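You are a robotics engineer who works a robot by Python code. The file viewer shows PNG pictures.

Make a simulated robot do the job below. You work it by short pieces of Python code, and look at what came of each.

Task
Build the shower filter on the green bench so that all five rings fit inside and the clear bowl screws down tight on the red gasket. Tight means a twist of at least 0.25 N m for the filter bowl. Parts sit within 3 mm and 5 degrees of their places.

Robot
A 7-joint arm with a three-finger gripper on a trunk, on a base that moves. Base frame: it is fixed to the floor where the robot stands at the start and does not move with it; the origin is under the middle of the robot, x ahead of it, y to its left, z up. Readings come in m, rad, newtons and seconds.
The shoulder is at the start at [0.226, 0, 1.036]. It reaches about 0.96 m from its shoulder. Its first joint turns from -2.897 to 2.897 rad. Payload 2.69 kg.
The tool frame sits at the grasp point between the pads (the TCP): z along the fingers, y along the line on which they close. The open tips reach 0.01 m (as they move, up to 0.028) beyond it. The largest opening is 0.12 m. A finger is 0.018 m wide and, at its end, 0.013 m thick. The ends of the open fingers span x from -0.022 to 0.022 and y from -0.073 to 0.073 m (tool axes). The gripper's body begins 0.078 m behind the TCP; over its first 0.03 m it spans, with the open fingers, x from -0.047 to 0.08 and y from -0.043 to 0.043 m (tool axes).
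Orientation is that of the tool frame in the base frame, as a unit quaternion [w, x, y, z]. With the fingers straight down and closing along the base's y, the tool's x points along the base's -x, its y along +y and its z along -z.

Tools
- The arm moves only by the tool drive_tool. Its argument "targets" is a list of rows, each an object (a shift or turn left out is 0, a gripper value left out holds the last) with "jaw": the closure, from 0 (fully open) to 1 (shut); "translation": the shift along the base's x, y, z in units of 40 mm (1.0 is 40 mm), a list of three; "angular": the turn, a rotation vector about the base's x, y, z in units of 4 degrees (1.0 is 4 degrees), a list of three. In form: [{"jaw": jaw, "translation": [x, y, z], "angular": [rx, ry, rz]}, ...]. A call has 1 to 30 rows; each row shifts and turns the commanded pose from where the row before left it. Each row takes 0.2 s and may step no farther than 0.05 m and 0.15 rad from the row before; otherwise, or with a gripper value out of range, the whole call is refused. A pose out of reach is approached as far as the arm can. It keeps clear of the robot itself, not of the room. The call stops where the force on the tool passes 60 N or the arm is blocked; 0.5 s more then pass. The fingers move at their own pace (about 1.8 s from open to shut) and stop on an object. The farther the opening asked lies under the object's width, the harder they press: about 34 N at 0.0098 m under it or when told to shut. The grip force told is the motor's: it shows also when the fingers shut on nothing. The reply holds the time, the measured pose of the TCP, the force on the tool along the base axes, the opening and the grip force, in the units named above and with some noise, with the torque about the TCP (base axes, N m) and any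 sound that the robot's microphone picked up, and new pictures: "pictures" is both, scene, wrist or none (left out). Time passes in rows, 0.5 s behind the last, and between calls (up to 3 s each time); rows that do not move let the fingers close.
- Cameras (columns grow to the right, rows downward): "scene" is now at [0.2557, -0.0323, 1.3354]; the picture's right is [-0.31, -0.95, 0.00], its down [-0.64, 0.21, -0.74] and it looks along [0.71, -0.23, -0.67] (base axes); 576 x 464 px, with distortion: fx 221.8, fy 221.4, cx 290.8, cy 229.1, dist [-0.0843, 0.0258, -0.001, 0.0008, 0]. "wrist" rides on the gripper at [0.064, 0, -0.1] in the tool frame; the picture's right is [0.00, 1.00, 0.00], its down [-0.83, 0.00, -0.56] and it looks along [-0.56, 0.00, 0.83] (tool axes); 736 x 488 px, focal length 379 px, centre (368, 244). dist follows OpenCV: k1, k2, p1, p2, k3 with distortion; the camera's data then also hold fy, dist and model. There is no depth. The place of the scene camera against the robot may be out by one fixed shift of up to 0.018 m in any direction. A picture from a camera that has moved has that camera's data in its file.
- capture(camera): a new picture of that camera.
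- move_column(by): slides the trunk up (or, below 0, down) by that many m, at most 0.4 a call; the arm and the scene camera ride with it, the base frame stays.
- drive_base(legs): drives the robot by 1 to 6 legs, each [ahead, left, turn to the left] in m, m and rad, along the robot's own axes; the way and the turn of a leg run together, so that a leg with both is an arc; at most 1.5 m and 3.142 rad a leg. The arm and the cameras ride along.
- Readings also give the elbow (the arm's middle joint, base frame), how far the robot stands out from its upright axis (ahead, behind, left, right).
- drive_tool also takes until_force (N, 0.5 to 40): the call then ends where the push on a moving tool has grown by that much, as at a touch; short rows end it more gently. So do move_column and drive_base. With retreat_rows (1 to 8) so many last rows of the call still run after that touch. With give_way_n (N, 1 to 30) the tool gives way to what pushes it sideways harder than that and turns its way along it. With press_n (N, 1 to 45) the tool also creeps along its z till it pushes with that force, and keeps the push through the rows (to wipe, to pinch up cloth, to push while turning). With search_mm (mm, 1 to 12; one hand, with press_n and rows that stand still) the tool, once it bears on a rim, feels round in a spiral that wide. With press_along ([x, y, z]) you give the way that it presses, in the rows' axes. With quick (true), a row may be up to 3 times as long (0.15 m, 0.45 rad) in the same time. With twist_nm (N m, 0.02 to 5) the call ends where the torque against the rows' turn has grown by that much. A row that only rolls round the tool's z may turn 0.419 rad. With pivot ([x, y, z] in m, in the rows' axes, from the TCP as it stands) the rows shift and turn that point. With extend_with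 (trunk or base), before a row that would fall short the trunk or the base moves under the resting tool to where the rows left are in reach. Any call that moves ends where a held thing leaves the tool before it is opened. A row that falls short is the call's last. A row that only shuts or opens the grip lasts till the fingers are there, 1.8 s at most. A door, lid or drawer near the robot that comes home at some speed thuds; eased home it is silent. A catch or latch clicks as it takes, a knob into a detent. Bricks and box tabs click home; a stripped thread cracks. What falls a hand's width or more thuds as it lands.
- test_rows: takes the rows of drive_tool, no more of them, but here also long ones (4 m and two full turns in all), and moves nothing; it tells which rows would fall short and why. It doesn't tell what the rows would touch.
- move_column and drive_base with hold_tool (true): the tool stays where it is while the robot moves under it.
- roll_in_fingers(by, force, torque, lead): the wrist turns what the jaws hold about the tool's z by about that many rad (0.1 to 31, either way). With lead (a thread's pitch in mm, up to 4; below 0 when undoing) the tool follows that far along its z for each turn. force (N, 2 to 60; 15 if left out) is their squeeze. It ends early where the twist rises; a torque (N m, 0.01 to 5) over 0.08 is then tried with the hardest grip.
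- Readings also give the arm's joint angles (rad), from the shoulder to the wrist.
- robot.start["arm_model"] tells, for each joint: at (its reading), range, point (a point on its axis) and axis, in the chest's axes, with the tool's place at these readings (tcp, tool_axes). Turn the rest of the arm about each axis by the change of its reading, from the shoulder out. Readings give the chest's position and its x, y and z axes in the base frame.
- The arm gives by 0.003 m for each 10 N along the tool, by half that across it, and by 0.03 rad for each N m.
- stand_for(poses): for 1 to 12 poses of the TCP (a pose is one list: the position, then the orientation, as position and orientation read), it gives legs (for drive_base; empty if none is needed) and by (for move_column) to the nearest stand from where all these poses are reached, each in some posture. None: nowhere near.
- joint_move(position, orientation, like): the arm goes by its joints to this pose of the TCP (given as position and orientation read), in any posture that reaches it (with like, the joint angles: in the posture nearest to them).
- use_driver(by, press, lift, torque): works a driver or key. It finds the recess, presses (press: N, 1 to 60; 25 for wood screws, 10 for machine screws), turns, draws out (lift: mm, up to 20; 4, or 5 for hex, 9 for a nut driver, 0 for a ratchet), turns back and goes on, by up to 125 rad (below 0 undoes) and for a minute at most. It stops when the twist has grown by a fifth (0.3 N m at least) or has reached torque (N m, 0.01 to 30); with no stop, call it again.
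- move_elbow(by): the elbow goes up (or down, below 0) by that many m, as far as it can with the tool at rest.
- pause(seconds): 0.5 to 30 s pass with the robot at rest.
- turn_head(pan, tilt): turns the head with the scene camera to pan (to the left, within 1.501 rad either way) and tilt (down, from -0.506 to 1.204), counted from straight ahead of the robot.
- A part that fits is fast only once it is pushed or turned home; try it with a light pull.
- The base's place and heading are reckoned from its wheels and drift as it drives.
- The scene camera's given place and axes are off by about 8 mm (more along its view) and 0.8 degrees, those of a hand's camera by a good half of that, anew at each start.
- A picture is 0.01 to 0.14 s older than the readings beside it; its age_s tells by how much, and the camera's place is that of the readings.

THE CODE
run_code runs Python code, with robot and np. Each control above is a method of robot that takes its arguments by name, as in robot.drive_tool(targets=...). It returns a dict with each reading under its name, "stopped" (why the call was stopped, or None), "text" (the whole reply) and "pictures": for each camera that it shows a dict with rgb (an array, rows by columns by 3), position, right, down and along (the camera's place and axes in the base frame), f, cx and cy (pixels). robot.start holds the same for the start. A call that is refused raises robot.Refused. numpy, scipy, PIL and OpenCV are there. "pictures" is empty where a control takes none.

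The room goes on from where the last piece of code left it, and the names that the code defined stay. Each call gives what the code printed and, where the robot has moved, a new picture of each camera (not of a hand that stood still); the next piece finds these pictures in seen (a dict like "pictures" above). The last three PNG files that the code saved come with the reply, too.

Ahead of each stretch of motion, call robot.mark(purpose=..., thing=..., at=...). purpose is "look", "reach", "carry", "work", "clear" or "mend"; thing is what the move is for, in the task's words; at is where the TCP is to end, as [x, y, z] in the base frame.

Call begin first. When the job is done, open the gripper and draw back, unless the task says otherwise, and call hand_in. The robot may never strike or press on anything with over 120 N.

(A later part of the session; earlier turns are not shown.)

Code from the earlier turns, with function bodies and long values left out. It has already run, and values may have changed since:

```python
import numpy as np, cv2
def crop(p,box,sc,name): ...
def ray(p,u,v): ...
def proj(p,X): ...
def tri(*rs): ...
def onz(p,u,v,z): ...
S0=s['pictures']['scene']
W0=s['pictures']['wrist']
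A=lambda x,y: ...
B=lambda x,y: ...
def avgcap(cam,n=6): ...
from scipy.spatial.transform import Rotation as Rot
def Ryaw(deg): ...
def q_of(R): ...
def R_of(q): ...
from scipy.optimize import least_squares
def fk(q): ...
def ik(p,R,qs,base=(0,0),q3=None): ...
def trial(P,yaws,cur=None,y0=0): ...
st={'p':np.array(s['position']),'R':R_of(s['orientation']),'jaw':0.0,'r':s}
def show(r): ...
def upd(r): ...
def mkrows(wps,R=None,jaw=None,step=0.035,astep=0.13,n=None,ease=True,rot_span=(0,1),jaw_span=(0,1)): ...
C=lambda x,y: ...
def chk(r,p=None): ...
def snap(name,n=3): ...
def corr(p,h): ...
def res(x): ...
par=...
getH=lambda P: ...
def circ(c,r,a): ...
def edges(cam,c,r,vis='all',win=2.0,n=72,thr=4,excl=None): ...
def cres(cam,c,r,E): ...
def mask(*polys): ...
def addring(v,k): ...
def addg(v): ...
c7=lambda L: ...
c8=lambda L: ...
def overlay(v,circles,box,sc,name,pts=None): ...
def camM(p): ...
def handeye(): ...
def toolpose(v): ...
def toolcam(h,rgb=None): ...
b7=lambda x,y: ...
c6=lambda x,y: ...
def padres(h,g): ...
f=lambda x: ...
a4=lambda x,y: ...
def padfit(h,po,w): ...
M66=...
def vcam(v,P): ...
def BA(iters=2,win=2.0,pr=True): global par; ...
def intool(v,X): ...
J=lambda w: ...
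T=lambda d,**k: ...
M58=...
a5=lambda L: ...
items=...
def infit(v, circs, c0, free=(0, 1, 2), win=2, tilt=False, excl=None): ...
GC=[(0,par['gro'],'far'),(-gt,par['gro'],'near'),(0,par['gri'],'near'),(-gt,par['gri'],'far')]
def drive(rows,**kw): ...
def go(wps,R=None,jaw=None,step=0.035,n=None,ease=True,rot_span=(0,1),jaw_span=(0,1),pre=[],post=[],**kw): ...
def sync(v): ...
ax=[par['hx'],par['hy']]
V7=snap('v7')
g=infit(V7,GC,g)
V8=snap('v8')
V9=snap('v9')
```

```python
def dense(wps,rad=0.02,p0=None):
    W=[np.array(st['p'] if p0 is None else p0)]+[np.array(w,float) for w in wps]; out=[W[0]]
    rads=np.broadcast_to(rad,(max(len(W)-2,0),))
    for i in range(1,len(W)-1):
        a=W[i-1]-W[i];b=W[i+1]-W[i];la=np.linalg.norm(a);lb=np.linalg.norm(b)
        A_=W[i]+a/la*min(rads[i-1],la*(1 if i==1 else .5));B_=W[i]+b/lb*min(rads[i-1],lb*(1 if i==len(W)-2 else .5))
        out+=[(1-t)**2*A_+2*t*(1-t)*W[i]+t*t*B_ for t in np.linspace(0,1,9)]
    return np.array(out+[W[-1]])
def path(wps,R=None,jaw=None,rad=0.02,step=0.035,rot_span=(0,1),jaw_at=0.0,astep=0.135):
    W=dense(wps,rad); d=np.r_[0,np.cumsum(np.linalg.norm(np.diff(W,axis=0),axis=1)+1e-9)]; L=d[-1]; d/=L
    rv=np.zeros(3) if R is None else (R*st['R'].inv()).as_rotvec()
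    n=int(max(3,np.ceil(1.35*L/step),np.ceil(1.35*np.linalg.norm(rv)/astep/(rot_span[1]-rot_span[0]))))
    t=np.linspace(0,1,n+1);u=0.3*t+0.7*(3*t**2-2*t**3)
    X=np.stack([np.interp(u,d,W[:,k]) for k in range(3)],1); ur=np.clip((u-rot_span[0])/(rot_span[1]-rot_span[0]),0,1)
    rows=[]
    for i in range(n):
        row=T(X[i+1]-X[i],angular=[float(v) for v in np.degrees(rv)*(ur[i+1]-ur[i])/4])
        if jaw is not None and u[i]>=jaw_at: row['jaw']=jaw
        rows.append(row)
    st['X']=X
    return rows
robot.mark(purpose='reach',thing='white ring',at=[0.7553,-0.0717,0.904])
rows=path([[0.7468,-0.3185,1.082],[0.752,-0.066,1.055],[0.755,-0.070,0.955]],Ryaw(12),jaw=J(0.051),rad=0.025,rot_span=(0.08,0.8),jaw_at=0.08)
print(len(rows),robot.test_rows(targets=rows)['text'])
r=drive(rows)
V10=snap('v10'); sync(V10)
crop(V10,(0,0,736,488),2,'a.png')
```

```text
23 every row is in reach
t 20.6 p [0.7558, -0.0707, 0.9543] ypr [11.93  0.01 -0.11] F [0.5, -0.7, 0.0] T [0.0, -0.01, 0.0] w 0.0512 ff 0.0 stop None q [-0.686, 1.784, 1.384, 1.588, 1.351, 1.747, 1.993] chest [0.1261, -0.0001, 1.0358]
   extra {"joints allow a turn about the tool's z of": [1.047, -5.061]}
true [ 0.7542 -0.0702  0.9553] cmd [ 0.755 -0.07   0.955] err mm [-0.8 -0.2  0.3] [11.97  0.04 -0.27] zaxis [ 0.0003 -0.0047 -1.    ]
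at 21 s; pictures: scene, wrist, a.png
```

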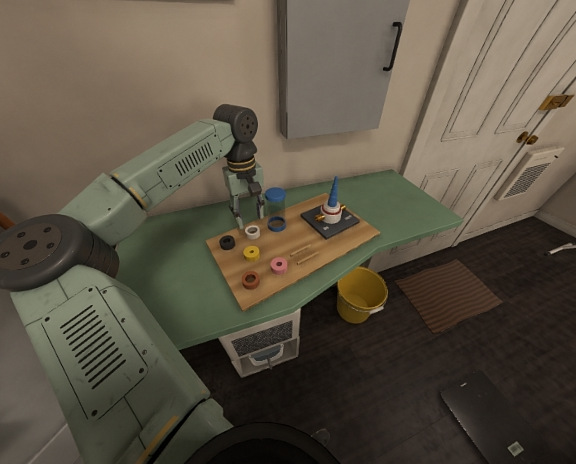

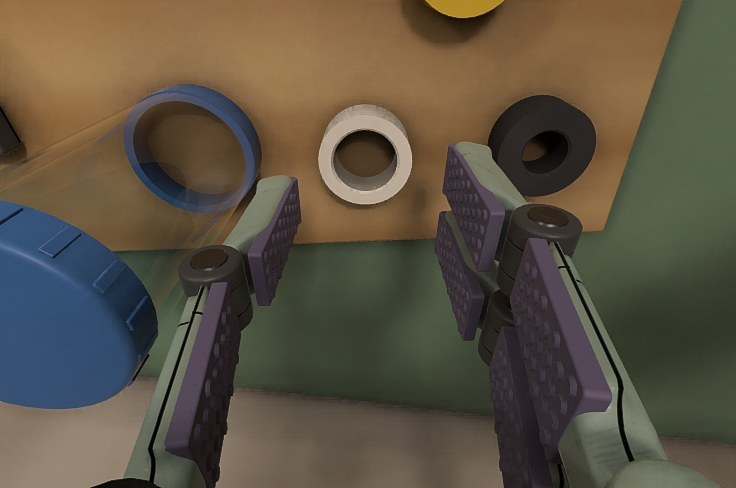

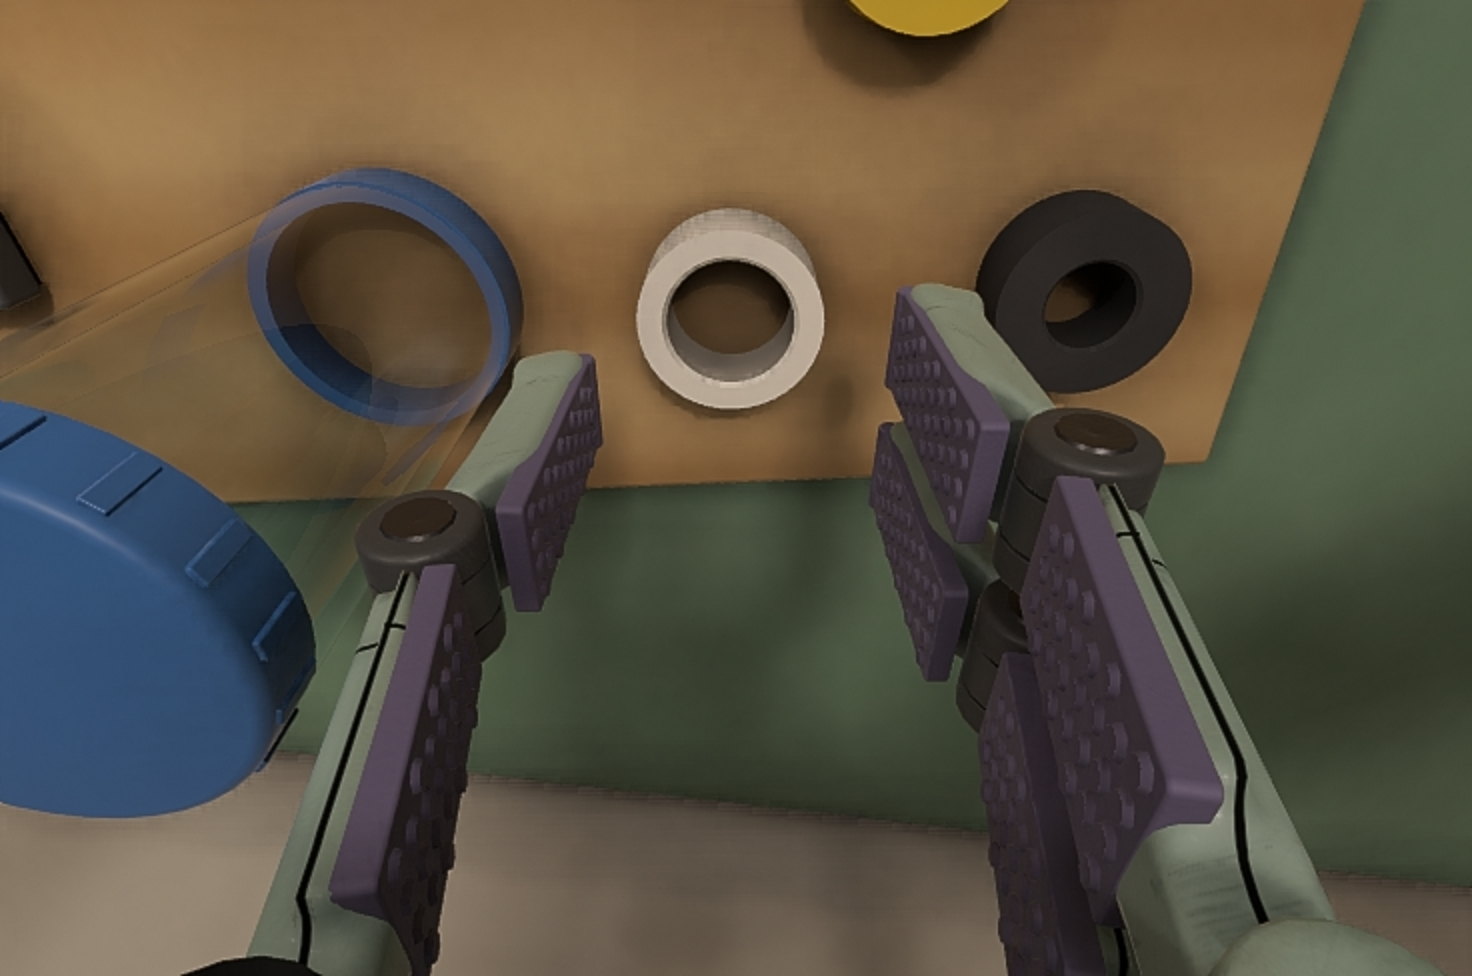

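```python
M51=mask([(298,176),(303,222),(272,306),(252,310),(225,488),(122,488),(177,255),(255,178)],[(448,142),(434,250),(462,342),(480,350),(498,488),(736,488),(585,210),(490,146)])
V10['ex']=M51
for k in('white','black'): addring(V10,k)
items.append([V10,('bowlx','bowly','rb','bcr'),'near',None]);items.append([V10,('bowlx','bowly','bz','br'),'far',None])
data=BA(2)
RC=[(0,0.021,'all'),(-0.018,0.021,'near')]
c=infit(V10,RC,intool(V10,[par['whitex'],par['whitey'],par['rz']]));print(intool(V10,[par['whitex'],par['whitey'],par['rz']]),intool(V10,[par['bowlx'],par['bowly'],par['bz']]))
S3=avgcap('scene',4);crop(S3,(205,130,365,260),8,'a.png')
```

```text
n 1862 med 0.17601468107685309
{'rz': 0.8931, 'rb': 0.8753, 'rr': 0.021, 'gz': 0.8881, 'gb': 0.8829, 'gro': 0.0294, 'gri': 0.0254, 'hx': 0.7463, 'hy': -0.3179, 'sz': 0.92, 'sr': 0.0329, 'nz': 0.9375, 'nr': 0.0233, 'pz': 0.8896, 'p1r': 0.014, 'p1z': 0.958, 'whitex': 0.7553, 'whitey': -0.0719, 'whiter': 0.014, 'brownx': 0.5896, 'browny': -0.0355, 'brownr': 0.012, 'blackx': 0.7337, 'blacky': 0.0051, 'blackr': 0.0098, 'pinkx': 0.6112, 'pinky': -0.1123, 'pinkr': 0.0075, 'yellowx': 0.6725, 'yellowy': -0.0536, 'yellowr': 0.0053, 'gasketx': 0.6328, 'gaskety': -0.1892, 'h0': -0.0004, 'h1': 0.0002, 'h2': 0.0, 'h3': -0.0036, 'h4': 0.0017, 'h5': -0.0081, 'h6': -0.0006, 'tz': 1.0327, 'tr': 0.0039, 'bowlx': 0.772, 'bowly': -0.1501, 'bz': 0.9964, 'br': 0.028, 'bcr': 0.0289, 'bcz': 0.892, 'bci': 0.0245}
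start [-0.0002  0.     -0.0002 -0.0001  0.0007 -0.0001]
v1 [ 0.0004  0.0001  0.0003 -0.     -0.0007  0.0001]
v10 [-0.0001 -0.     -0.0004  0.0002  0.0002 -0.0003]
v2 [ 0.0004 -0.0003  0.0003  0.0006 -0.0005  0.0005]
v3 [-0.0006  0.0003  0.     -0.0004  0.0006 -0.0001]
v5 [ 0.     -0.0001 -0.0001  0.0002  0.0004 -0.    ]
  infit [-0.0009 -0.0016  0.0617] 97 0.12
[-0.0009 -0.0016  0.0618] [-0.0009 -0.082  -0.0411]
at 21 s; pictures: a.png
```

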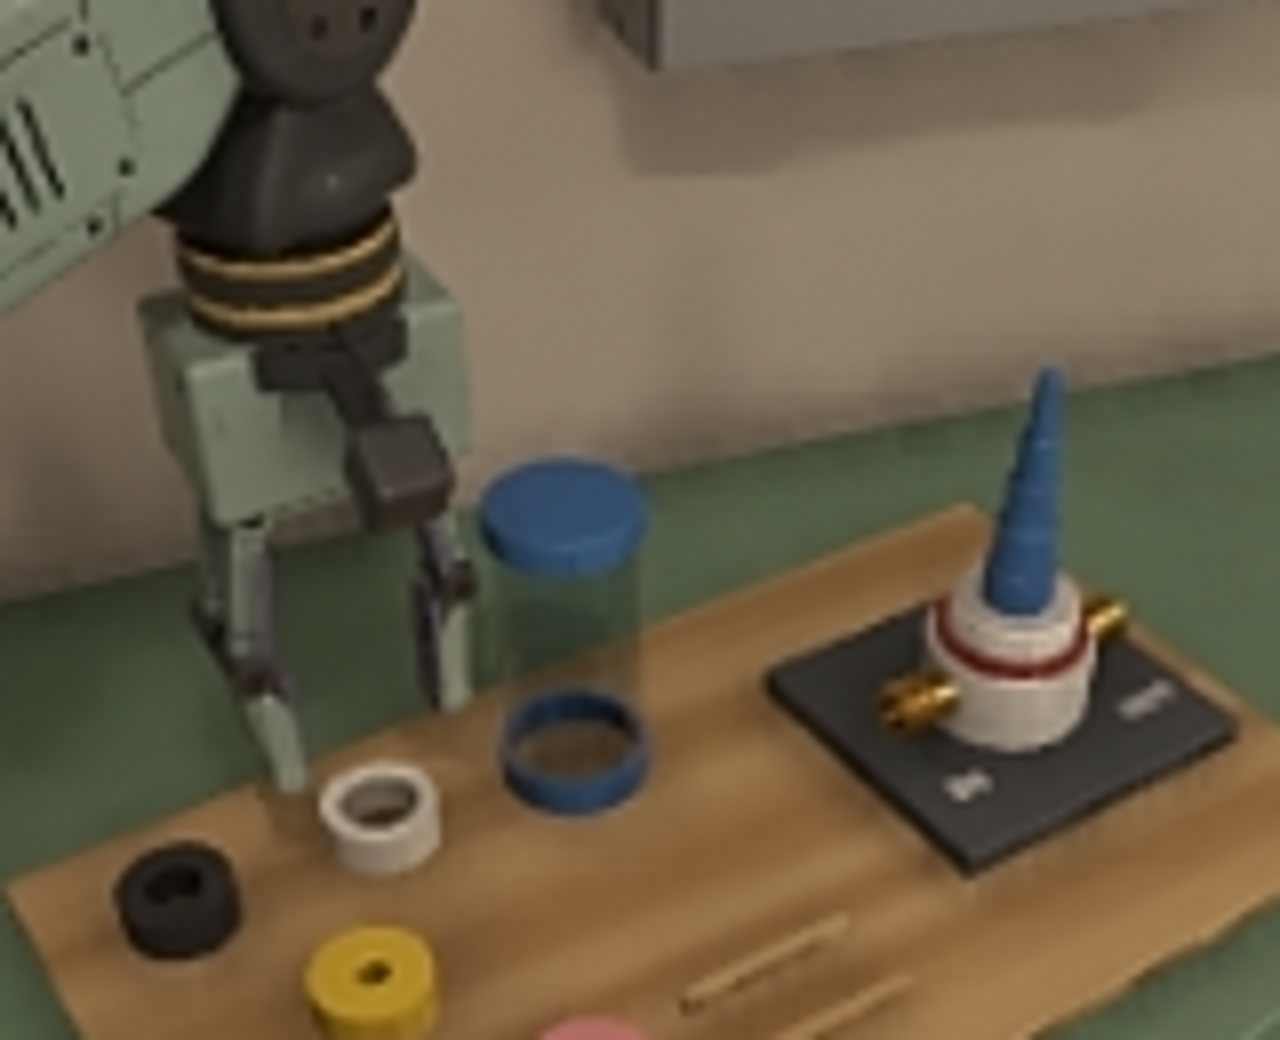

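```python
r=drive(path([[0.7558,-0.0717,0.9048]],step=0.025)+[{'jaw':J(0.037)}])
Vg=snap('white_g'); sync(Vg)
M42=mask([(312,176),(315,222),(287,306),(268,310),(240,488),(130,488),(195,255),(268,178)],[(434,142),(422,250),(446,342),(464,350),(480,488),(736,488),(565,205),(476,146)])
Vg['ex']=M42; c=infit(Vg,RC,[0,0,0.011])
assert 0.039<r['gripper_width']<0.044 and r['finger_force']>8
robot.mark(purpose='carry',thing='white ring',at=[0.7463,-0.3179,0.967])
rows=path([[0.755,-0.070,1.075],[0.7463,-0.3183,1.078],[0.7463,-0.3183,1.069]],rad=[0.03,0.009])
r=drive(rows)
V11=snap('v11'); sync(V11); V11['ex']=M42
c=infit(V11,RC,c); ax=[par['hx'],par['hy']]
print(intool(V11,ax+[par['tz']]))
overlay(V11,[(ax+[par['nz']],par['nr']),(ax+[par['nz']],par['p1r']),(ax+[par['sz']],par['sr']),(ax+[par['tz']],par['tr'])],(250,30,490,290),5,'a.png')
```

```text
t 22.1 p [0.755, -0.0709, 0.9041] ypr [12.05  0.    0.  ] F [-0.2, 0.1, -0.5] T [0.01, -0.01, 0.01] w 0.0409 ff 10.8 stop None q [-0.696, 1.721, 1.447, 1.634, 1.41, 1.682, 1.977] chest [0.126, -0.0001, 1.0358]
   extra {"joints allow a turn about the tool's z of": [1.047, -5.061]}
true [ 0.7549 -0.0712  0.9051] cmd [ 0.7558 -0.0717  0.9048] err mm [-0.9  0.5  0.3] [11.94 -0.05 -0.35] zaxis [ 0.0022 -0.0058 -1.    ]
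  infit [-0.0008  0.0005  0.0121] 71 0.12
t 25.8 p [0.7462, -0.319, 1.0665] ypr [12.05  0.    0.  ] F [-0.3, 0.5, -0.1] T [-0.01, 0.03, 0.0] w 0.0409 ff 10.7 stop None q [0.005, 1.972, 1.44, 1.002, 1.288, 1.887, 1.854] chest [0.126, -0.0002, 1.0358]
   extra {"joints allow a turn about the tool's z of": [1.047, -4.887]}
true [ 0.7453 -0.3188  1.0677] cmd [ 0.7463 -0.3183  1.069 ] err mm [-1.  -0.5 -1.3] [11.94 -0.13 -0.21] zaxis [ 0.003  -0.0031 -1.    ]
  infit [-0.0008  0.0005  0.0121] 72 0.12
[-0.0011  0.0008  0.0351]
at 26 s; pictures: scene, wrist, a.png
```

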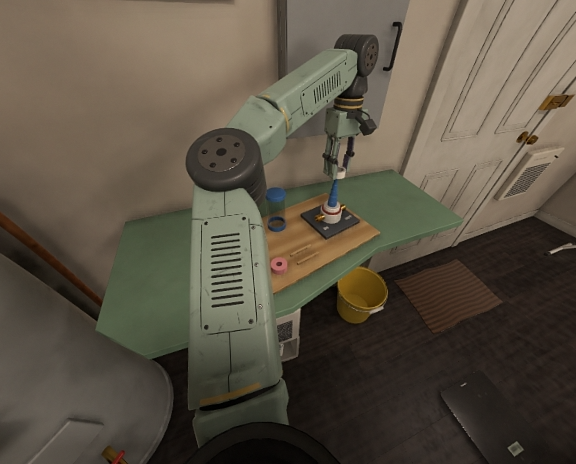

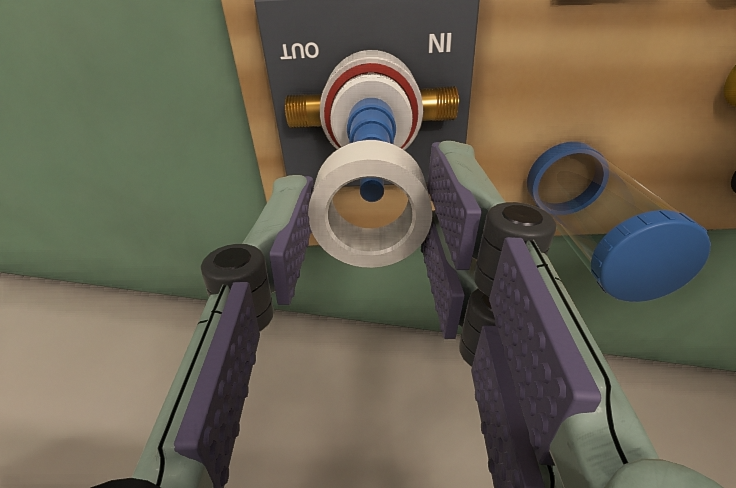

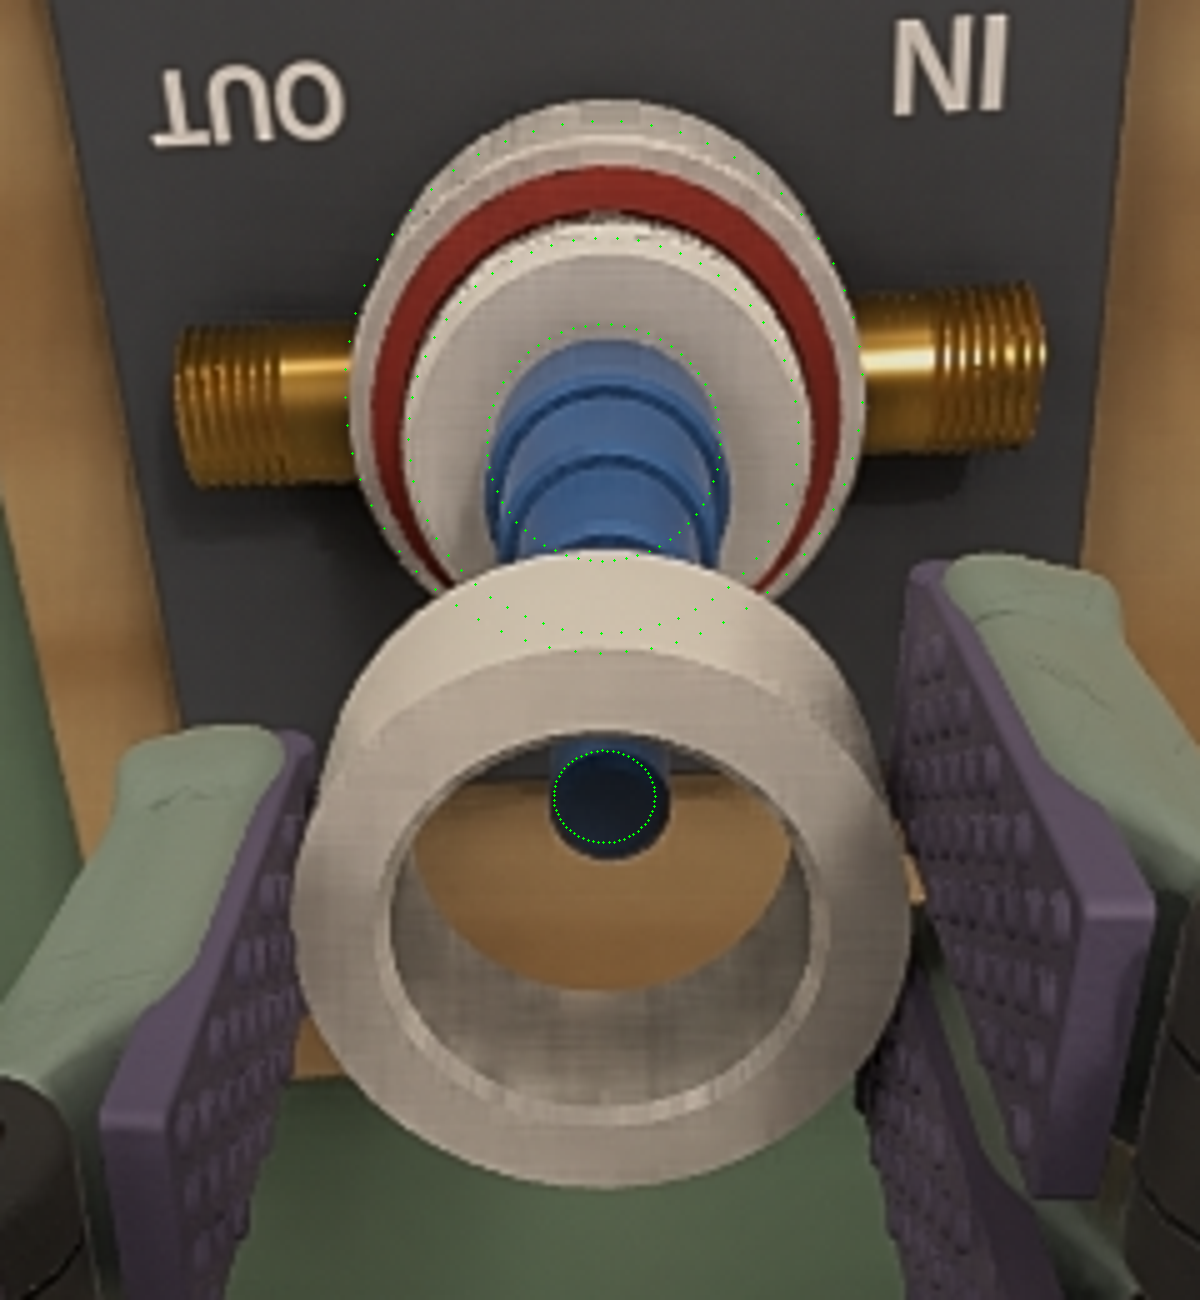

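```python
Mheld=M42|mask([(305,200),(320,160),(345,142),(372,136),(400,142),(424,160),(436,200),(436,488),(305,488)])
def zest(v): return (toolpose(v)[0][2]+v['rd']['position'][2]+fk(np.array(v['rd']['joint angles']))[0][2]+v['rd']['chest position'][2]+0.0005)/3
def Rest(v):
    return Rot.concatenate([toolpose(v)[1],R_of(v['rd']['orientation']),Rot.from_matrix(fk(np.array(v['rd']['joint angles']))[1])]).mean()
def headfit(v,circs,excl=Mheld,name=None):
    # circs: (z,r,vis) on the post axis; fit axis xy as seen in this view; returns axis in tool coords as function of z
    cam=vcam(v,par); dz=toolpose(v)[0][2]-zest(v); c=np.array(ax)
    for w in(5,3,2):
        Es=[edges(cam,[*c,z+dz],r_,vis,w,excl=excl,thr=12,n=120) for z,r_,vis in circs]
        so=least_squares(lambda x:np.concatenate([cres(cam,[*x,z+dz],r_,E) for (z,r_,vis),E in zip(circs,Es) if len(E)]),c,x_scale=.001,loss='cauchy',f_scale=.5);c=so.x
    fn=lambda z:intool(v,[*c,z+dz])
    print('  head',c,len(so.fun),np.median(abs(so.fun)).round(2),'tool@neck',fn(par['nz']),'@tip',fn(par['tz']))
    if name: overlay(v,[([*c,z+dz],r_) for z,r_,_ in circs]+[([*c,par['tz']+dz],par['tr'])],(250,30,490,330),4,name)
    return fn
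HC=[(0.920,0.0294,'near'),(0.8896,0.0329,'near')]
fn=headfit(V11,HC+[(0.9375,0.0139,'near')],name='b.png')
def corrxy(v,fn,c,z):
    d=Rest(v).apply(fn(z)-c); print('  shift mm',(d*1000).round(1)); return d
d=corrxy(V11,fn,c+[0,0,.018],0.9555)
assert np.linalg.norm(d[:2])<0.004
r=drive(path([st['p']+d+[0,0,0.004]],step=0.025))
V12=snap('v12'); sync(V12); V12['ex']=M42
c=infit(V12,RC,c)
fn=headfit(V12,HC,name='a.png'); d=corrxy(V12,fn,c+[0,0,.018],0.9375)
```

```text
head [ 0.7475 -0.3172] 117 0.12 tool@neck [-0.0022  0.0016  0.1297] @tip [-0.0024  0.0012  0.0345]
  shift mm [  1.3   1.2 -81.6]
t 27.2 p [0.7479, -0.3176, 0.9904] ypr [12.05  0.11  0.01] F [-0.3, 0.2, -0.8] T [0.06, -0.01, -0.02] w 0.0409 ff 11.2 stop None q [-0.072, 1.869, 1.473, 1.175, 1.326, 1.768, 1.789] chest [0.1261, -0.0001, 1.0358]
   extra {"joints allow a turn about the tool's z of": [1.222, -4.887]}
true [ 0.7475 -0.3163  0.9889] cmd [ 0.7476 -0.3171  0.9914] err mm [-0.1  0.8 -2.6] [12.01 -0.02 -0.19] zaxis [ 0.0011 -0.0032 -1.    ]
  infit [-0.0009  0.0005  0.0123] 65 0.14
  head [ 0.7476 -0.318 ] 70 0.12 tool@neck [ 0.0002 -0.0015  0.0523] @tip [ 0.0002 -0.0018 -0.0429]
  shift mm [ -0.7  -2.2 -22. ]
at 27 s; pictures: scene, wrist, b.png, a.png
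```

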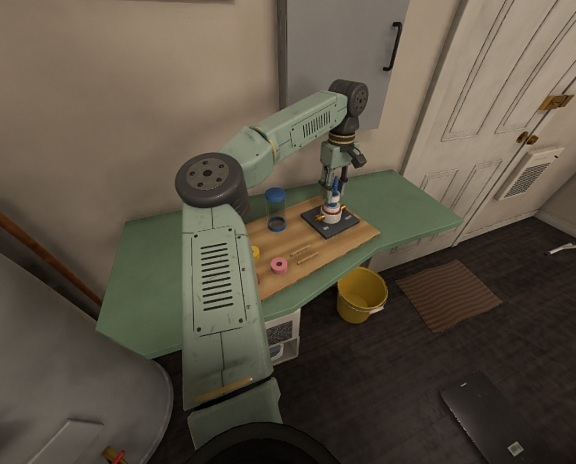

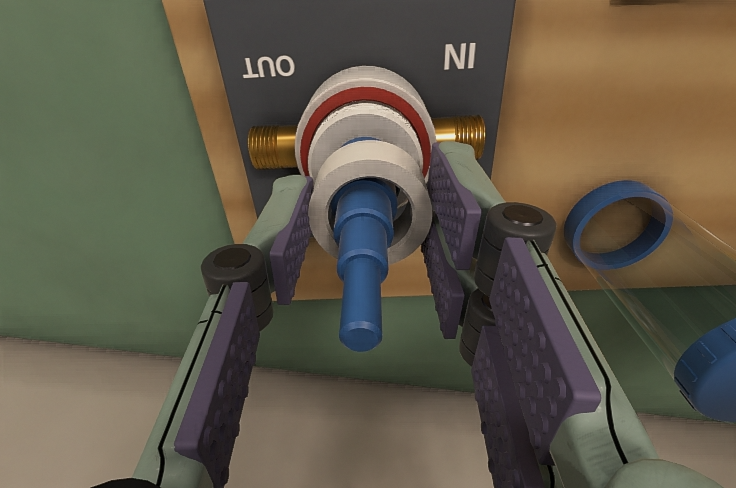

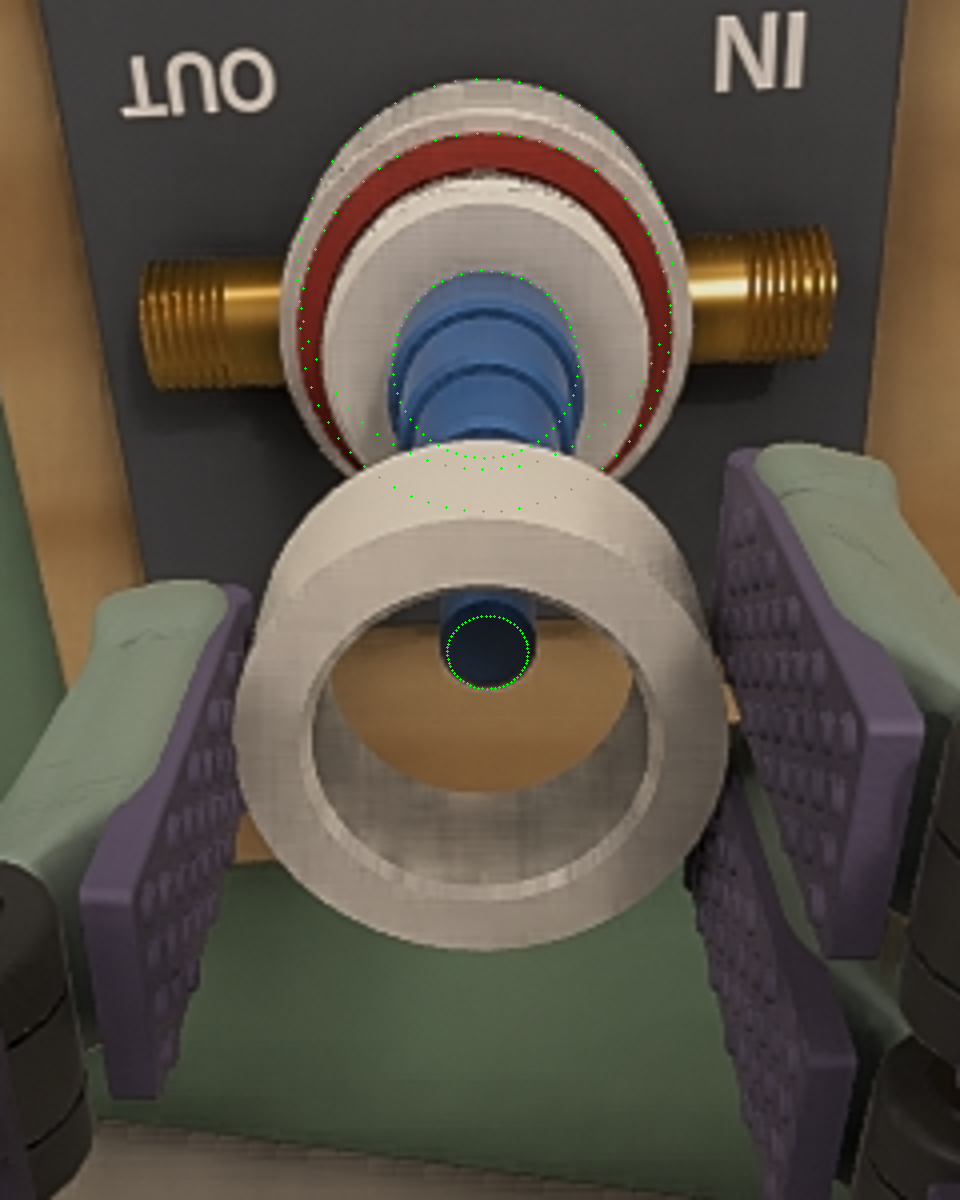

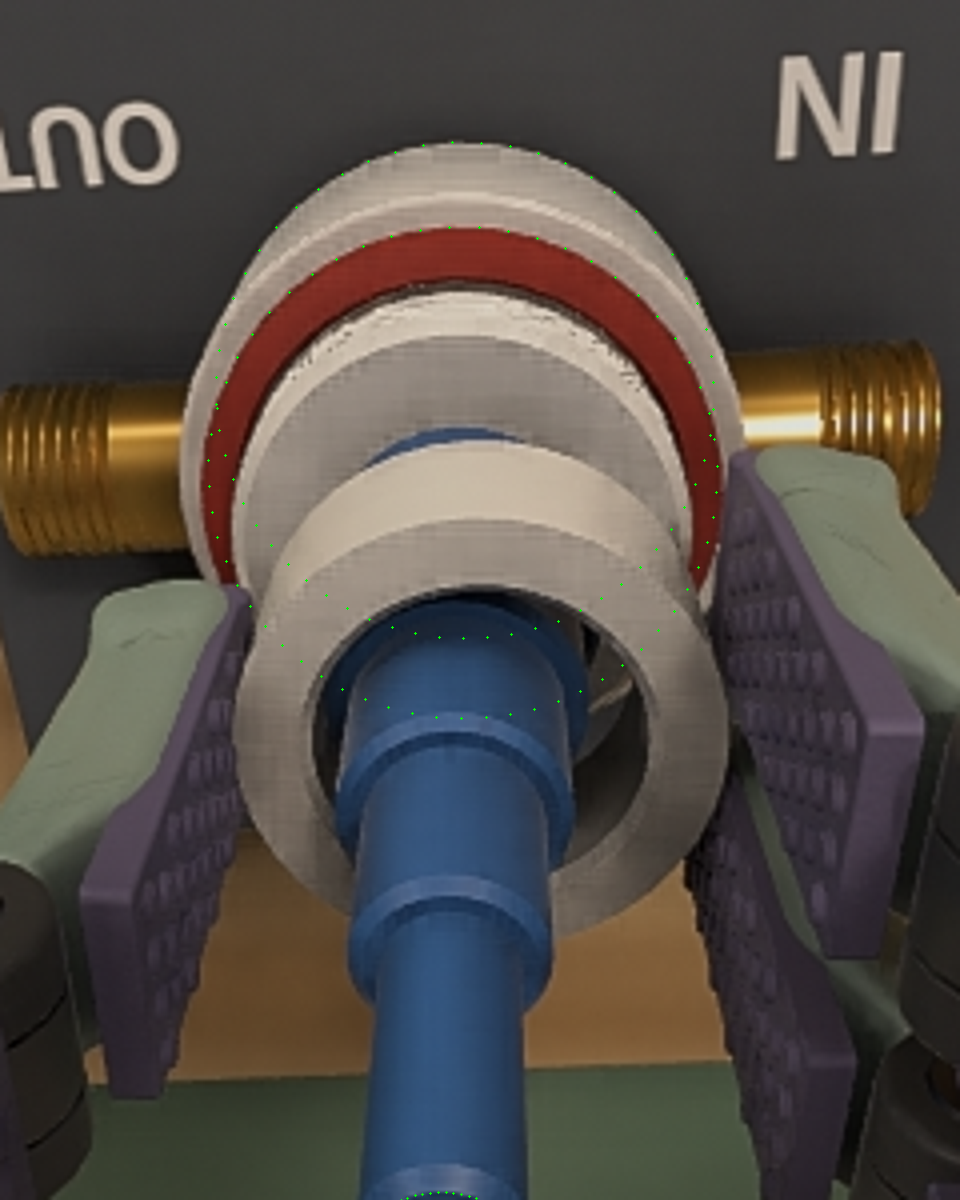

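```python
def drive(rows,**kw):
    r=robot.drive_tool(targets=rows,**kw); st['r']=r; show(r)
    n=len(rows)
    if r['stopped']:
        import re; m=re.search(r'row (\d+)',r['stopped']); n=int(m.group(1)) if m else n
    for w in rows[:n]:
        st['p']=st['p']+0.04*np.array(w.get('translation',[0,0,0])); st['R']=Rot.from_rotvec(np.radians(4*np.array(w.get('angular',[0,0,0.]))))*st['R']
    if r['stopped'] or 'press_n' in kw: st['p'][2]=r['position'][2]
    return r
r=drive([T([-0.0006,-0.0017,-0.001]),T([0,0,-0.002]),T([0,0,-0.003])]+[T([0,0,-0.004])]*3+[T([0,0,-0.0025]),T([0,0,-0.0015])],until_force=6)
V13=snap('v13'); sync(V13); V13['ex']=M42
c=infit(V13,RC,c)
fn=headfit(V13,HC,name='a.png'); d=corrxy(V13,fn,c+[0,0,.018],0.9375)
```

```text
t 29.1 p [0.7474, -0.3186, 0.968] ypr [12.05  0.11  0.01] F [-0.3, -0.3, -1.1] T [-0.03, 0.03, 0.03] w 0.0409 ff 10.9 stop None q [-0.079, 1.841, 1.489, 1.204, 1.342, 1.738, 1.775] chest [0.126, -0.0001, 1.0358]
   extra {"joints allow a turn about the tool's z of": [1.222, -4.887]}
true [ 0.7467 -0.3182  0.9684] cmd [ 0.747  -0.3188  0.9694] err mm [-0.2  0.6 -1.1] [11.95 -0.09 -0.19] zaxis [ 0.0023 -0.003  -1.    ]
  infit [-0.0009  0.0005  0.0122] 64 0.13
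  head [ 0.7473 -0.3179] 71 0.12 tool@neck [-0.0006  0.0002  0.0308] @tip [-0.0008 -0.0001 -0.0644]
  shift mm [-0.2 -0.3 -0.6]
at 29 s; pictures: scene, wrist, a.png
```

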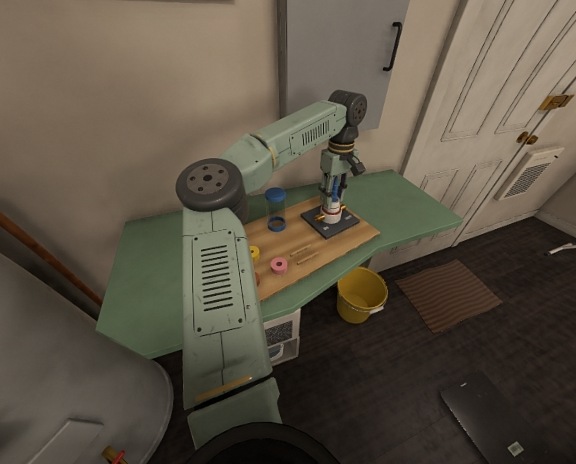

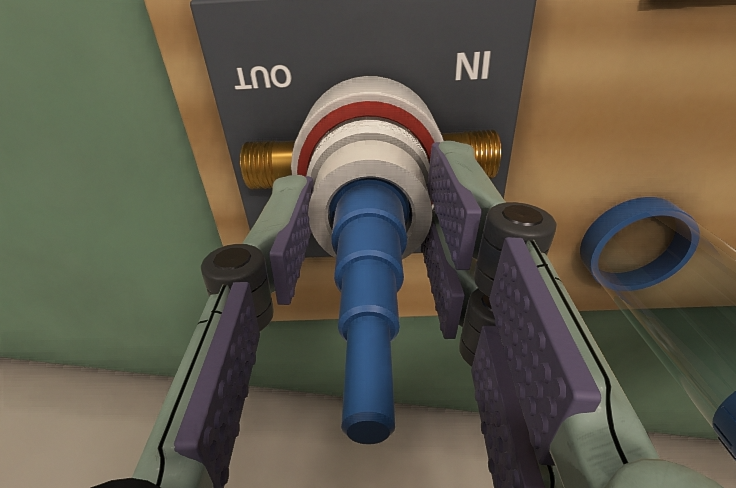

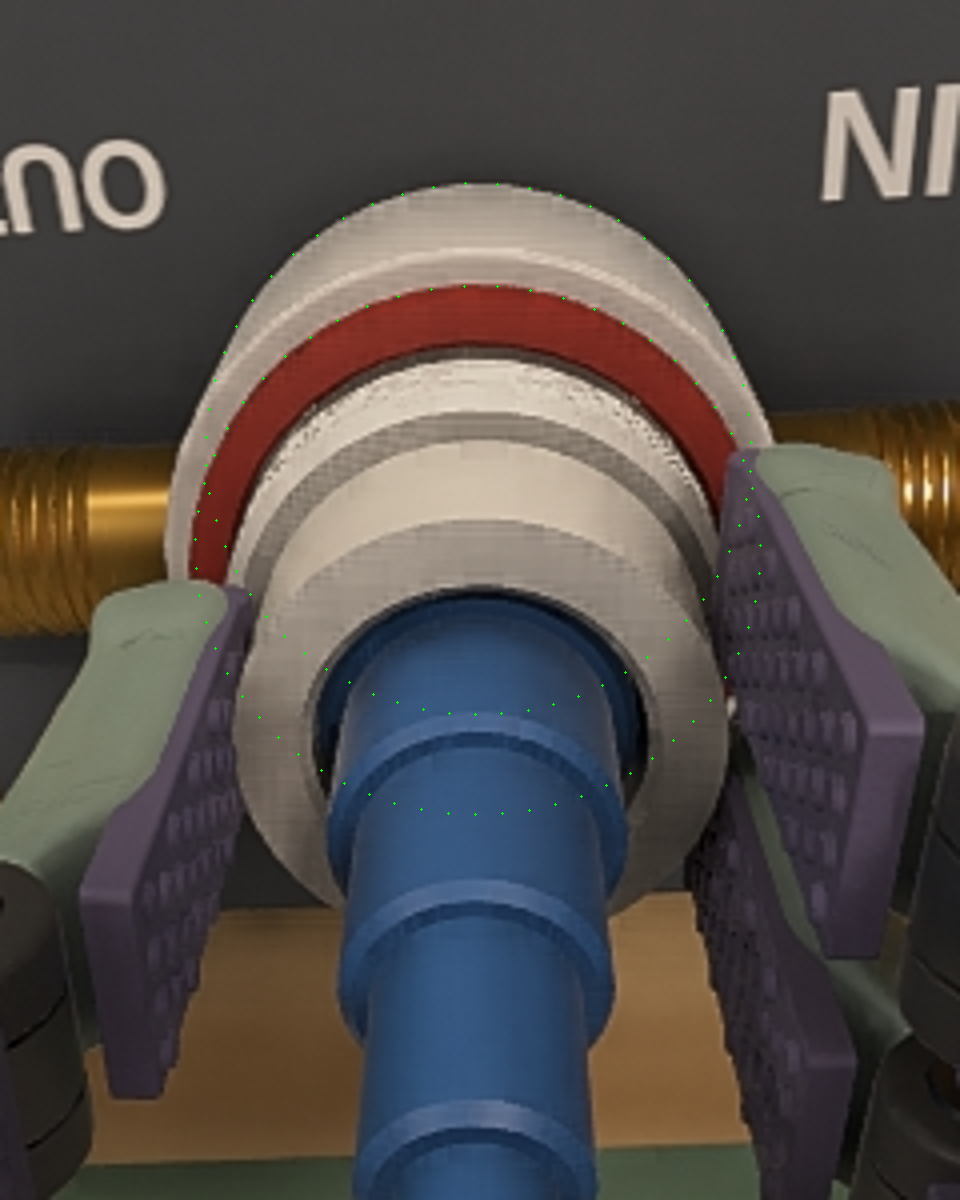

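```python
print('tank valve',tri(ray(S0,120,457),ray(W0,730,48)))
robot.mark(purpose='clear',thing='white ring',at=[0.747,-0.3188,1.07])
r=drive([T([0,0,-0.0004],jaw=J(0.053)),{'jaw':J(0.053)}])
V14=snap('v14'); V14['ex']=M51
c2=infit(V14,RC,c); print('ring top z',zest(V14)-c2[2])
rows=path([[0.747,-0.3188,1.085],[0.5896,-0.0355,0.965],[0.5896,-0.0355,0.9052]],Ryaw(12),rad=[0.025,0.035])
print(len(rows),robot.test_rows(targets=rows)['text']);print(st['X'])
```

```text
tank valve (array([0.4218, 0.4744, 0.3783]), [np.float64(0.0021270341068746227), np.float64(0.002127034106874684)])
t 30.1 p [0.7474, -0.3187, 0.968] ypr [12.05  0.11  0.01] F [0.1, 0.6, 0.4] T [0.05, 0.0, 0.02] w 0.0524 ff 0.0 stop None q [-0.079, 1.841, 1.489, 1.204, 1.342, 1.738, 1.775] chest [0.126, -0.0001, 1.0358]
   extra {"joints allow a turn about the tool's z of": [1.222, -4.887]}
  infit [-0.0008  0.0003  0.0137] 89 0.12
ring top z 0.9545813243479292
20 every row is in reach
[[ 0.747  -0.3188  0.969 ]
 [ 0.747  -0.3188  0.9791]
 [ 0.747  -0.3188  0.9938]
 [ 0.747  -0.3188  1.0128]
 [ 0.747  -0.3188  1.0354]
 [ 0.747  -0.3187  1.0611]
 [ 0.7388 -0.3041  1.0781]
 [ 0.7249 -0.279   1.0681]
 [ 0.7103 -0.2527  1.057 ]
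 [ 0.6952 -0.2256  1.0455]
 [ 0.6799 -0.198   1.0338]
 [ 0.6646 -0.1704  1.0221]
 [ 0.6495 -0.1433  1.0107]
 [ 0.6349 -0.117   0.9995]
 [ 0.621  -0.092   0.9889]
 [ 0.6081 -0.0687  0.9791]
 [ 0.5971 -0.049   0.9671]
 [ 0.591  -0.0381  0.9486]
 [ 0.5896 -0.0355  0.93  ]
 [ 0.5896 -0.0355  0.9152]
 [ 0.5896 -0.0355  0.9052]]
at 30 s; pictures: scene, wrist
```

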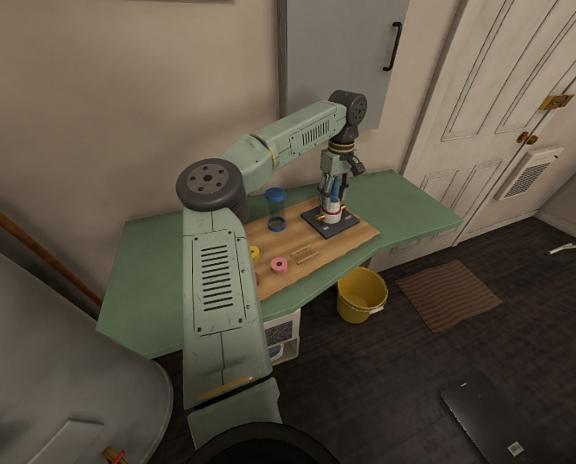

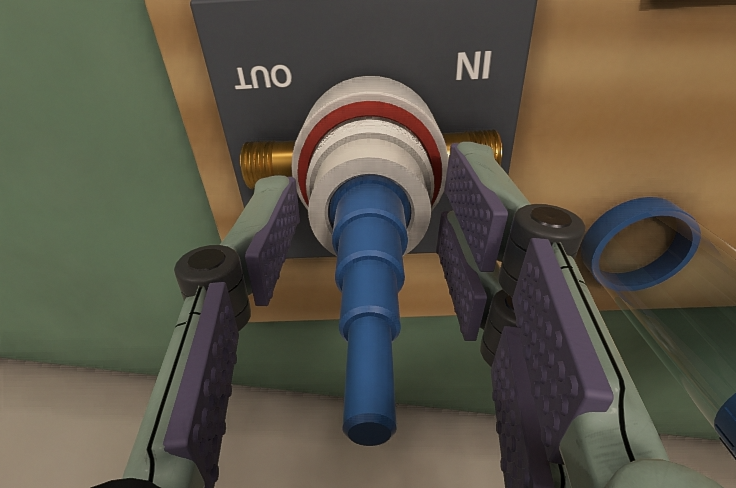

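```python
def grab(name):
    v=snap(name+'_pre'); sync(v); v['ex']=M51
    c=infit(v,RC,[0,0.0005,0.0115],win=2.5)
    d=Rest(v).apply(c-[0,0.0005,0.0115]); print('  off mm',(d*1000).round(1)); assert np.linalg.norm(d)<0.005
    d[2]=0
    rows=([T(d*0.7,jaw=J(0.037))] if np.linalg.norm(d)>0.0015 else [])+[{'jaw':J(0.037)}]
    r=drive(rows)
    v=snap(name+'_g'); v['ex']=M42; c=infit(v,RC,[0,0.0005,c[2]],win=2.5)
    crop(v,(250,100,490,330),3,'g.png')
    assert 0.039<r['gripper_width']<0.044 and r['finger_force']>8
    return c
def over(c): return np.array([0.7469,-0.319,0])-Ryaw(12).apply([c[0]+0.0009,c[1]-0.0005,0])
robot.mark(purpose='reach',thing='brown ring',at=[0.5896,-0.0355,0.905])
r=drive(rows)
c=grab('brown')
seat=0.9546; o=over(c); zs=seat+0.018+c[2]
robot.mark(purpose='carry',thing='brown ring',at=[o[0],o[1],zs])
rows=path([st['p']+[0,0,0.07],[0.70,-0.24,1.082],o+[0,0,1.084],o+[0,0,zs+0.018+0.007]],rad=[0.035,0.03,0.018])
r=drive(rows)
V=snap('brown_o'); sync(V); V['ex']=M42
c=infit(V,RC,c)
fn=headfit(V,HC,name='a.png'); d=corrxy(V,fn,c+[0,0,.018],seat)
```

```text
t 34.5 p [0.5896, -0.034, 0.9042] ypr [12.05  0.11  0.01] F [0.7, -0.3, 1.1] T [-0.01, 0.03, 0.01] w 0.0524 ff 0.0 stop None q [-1.052, 1.749, 1.347, 2.231, 1.292, 1.632, 1.724] chest [0.126, -0.0001, 1.036]
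   extra {"joints allow a turn about the tool's z of": [1.222, -4.887]}
true [ 0.5892 -0.0345  0.9046] cmd [ 0.5896 -0.0355  0.9052] err mm [-0.4  1.  -0.6] [11.97  0.04 -0.24] zaxis [ 0.0003 -0.0043 -1.    ]
  infit [-0.0009 -0.0006  0.0123] 85 0.1
  off mm [ 1.1 -0.9 -0.8]
t 35.3 p [0.5896, -0.0341, 0.9045] ypr [12.05  0.13 -0.1 ] F [0.8, -0.8, 1.1] T [-0.05, -0.01, 0.01] w 0.0412 ff 13.4 stop None q [-1.052, 1.749, 1.347, 2.231, 1.292, 1.632, 1.724] chest [0.126, -0.0001, 1.036]
   extra {'mean force': [0.4, -0.17, -0.24], "joints allow a turn about the tool's z of": [1.222, -4.887]}
  infit [-0.0009  0.0005  0.0125] 68 0.12
t 39.6 p [0.7471, -0.3209, 1.0098] ypr [12.05  0.13 -0.1 ] F [1.1, -0.6, -0.9] T [0.0, 0.05, 0.02] w 0.0412 ff 13.0 stop None q [-0.049, 1.925, 1.51, 1.126, 1.271, 1.77, 1.813] chest [0.1259, 0.0, 1.036]
   extra {"joints allow a turn about the tool's z of": [1.222, -4.887]}
true [ 0.747  -0.3199  1.0109] cmd [ 0.7469 -0.319   1.0101] err mm [ 0.  -0.9  0.8] [12.01  0.06 -0.28] zaxis [-0.    -0.005 -1.   ]
  infit [-0.0009  0.0005  0.0126] 68 0.13
  head [ 0.7474 -0.3183] 70 0.12 tool@neck [-0.0008  0.0019  0.0729] @tip [-0.0007  0.0014 -0.0223]
  shift mm [ -0.3   1.2 -25.2]
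at 40 s; pictures: scene, wrist, g.png, a.png
```

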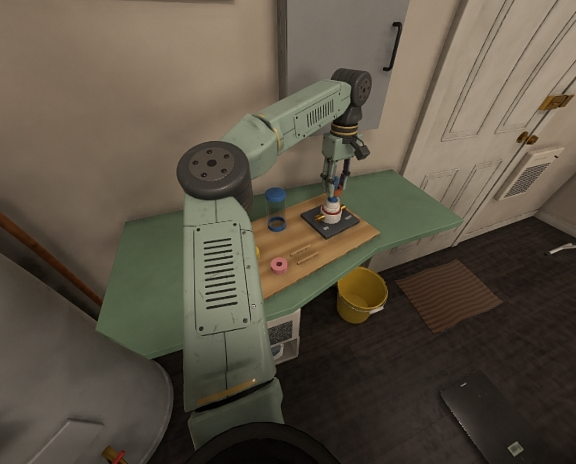

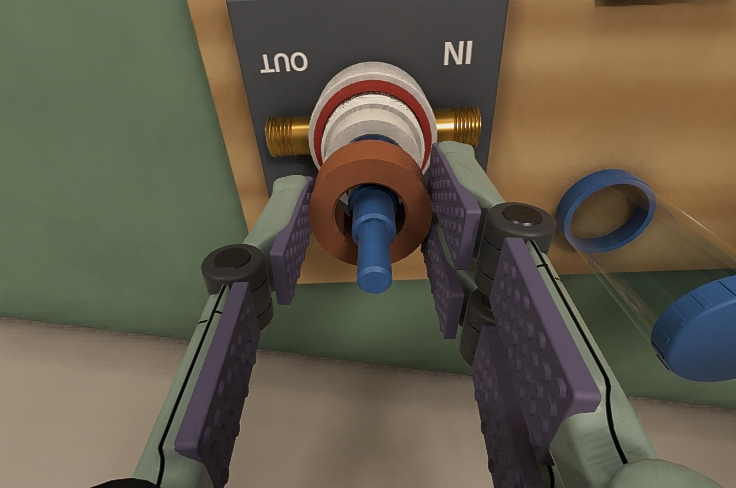

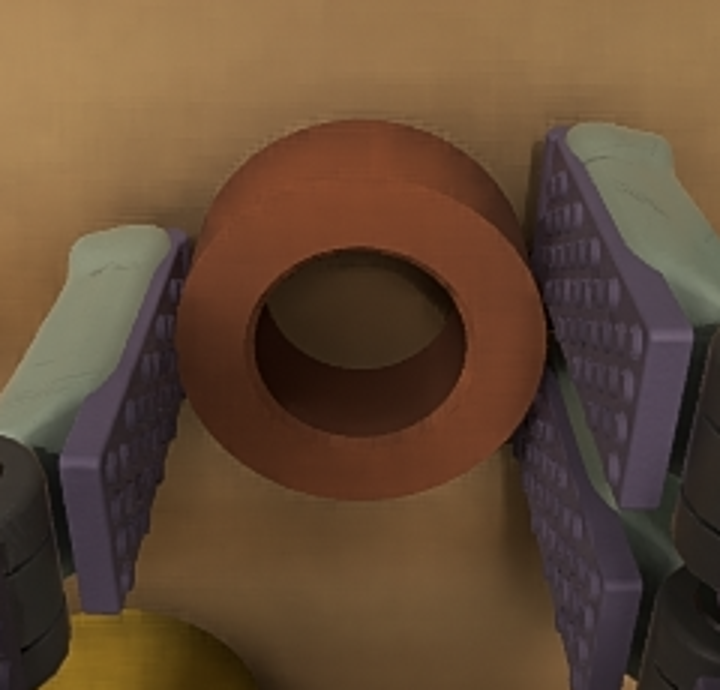

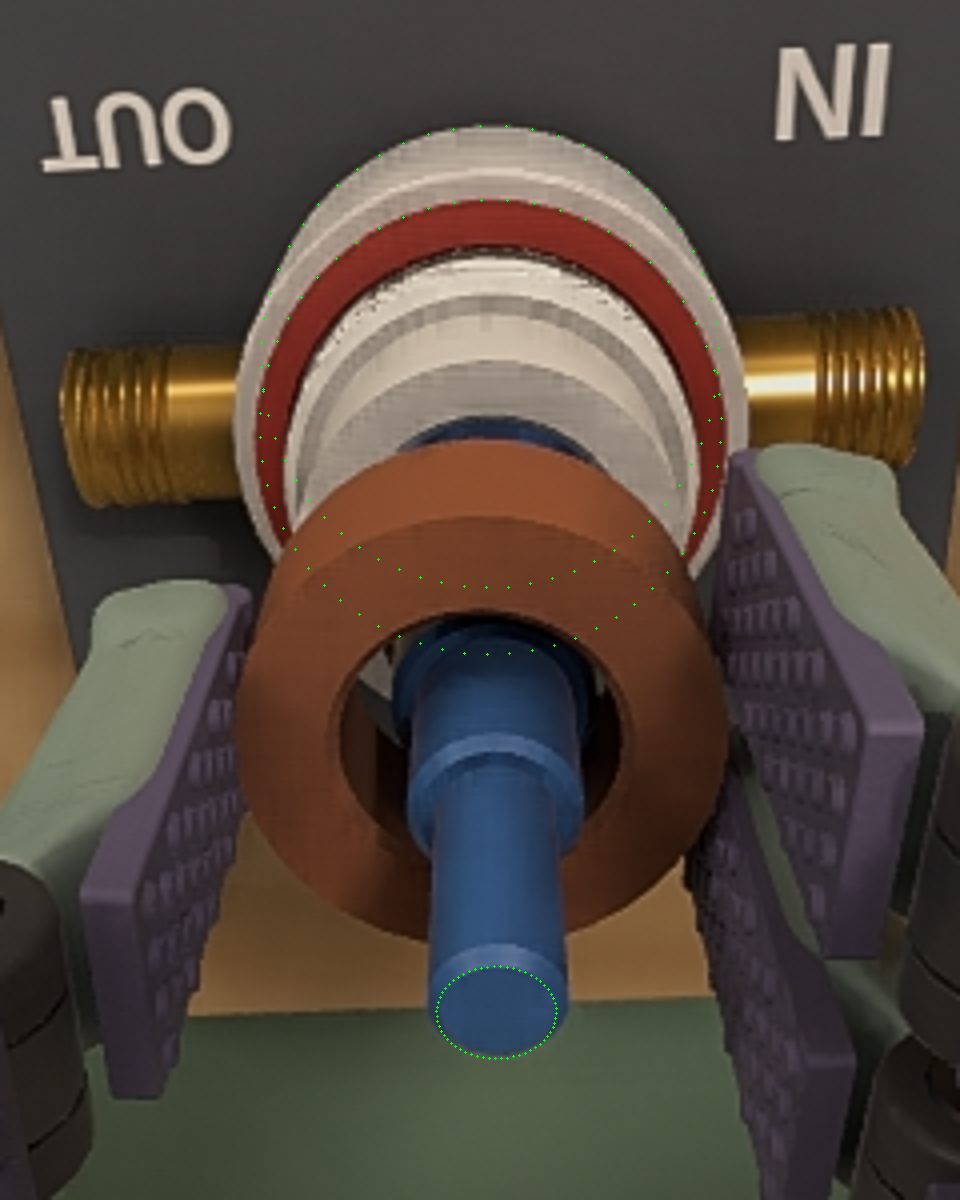

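```python
def lower(d,gain=0.65,F=6):
    h=-d[2]-0.0003; prof=[0.002,0.003]; rest=h-sum(prof)-0.0035; n=int(np.ceil(rest/0.0045)); prof+=[rest/n]*n+[0.0022,0.0013]
    rows=[T([d[0]*gain*(i==0),d[1]*gain*(i==0),-z]) for i,z in enumerate(prof)]
    return drive(rows,until_force=F)
r=lower(d)
V=snap('brown_d'); sync(V); V['ex']=M42
c=infit(V,RC,c)
fn=headfit(V,HC,name='a.png'); d=corrxy(V,fn,c+[0,0,.018],seat)
```

```text
t 41.4 p [0.747, -0.3185, 0.9843] ypr [12.05  0.13 -0.1 ] F [-0.2, 0.2, 2.0] T [0.0, -0.01, 0.0] w 0.0412 ff 13.5 stop None q [-0.073, 1.909, 1.545, 1.18, 1.264, 1.717, 1.798] chest [0.126, -0.0001, 1.0353]
   extra {"joints allow a turn about the tool's z of": [1.222, -4.887]}
true [ 0.7455 -0.3179  0.9849] cmd [ 0.7467 -0.3183  0.9852] err mm [-1.2  0.4 -0.3] [12.05 -0.02 -0.31] zaxis [ 0.0015 -0.0053 -1.    ]
  infit [-0.0009  0.0005  0.0126] 67 0.12
  head [ 0.7463 -0.3179] 71 0.13 tool@neck [-0.0008  0.0001  0.0472] @tip [-0.0008 -0.0004 -0.048 ]
  shift mm [-0.1 -0.5  0.6]
at 41 s; pictures: scene, wrist, a.png
```

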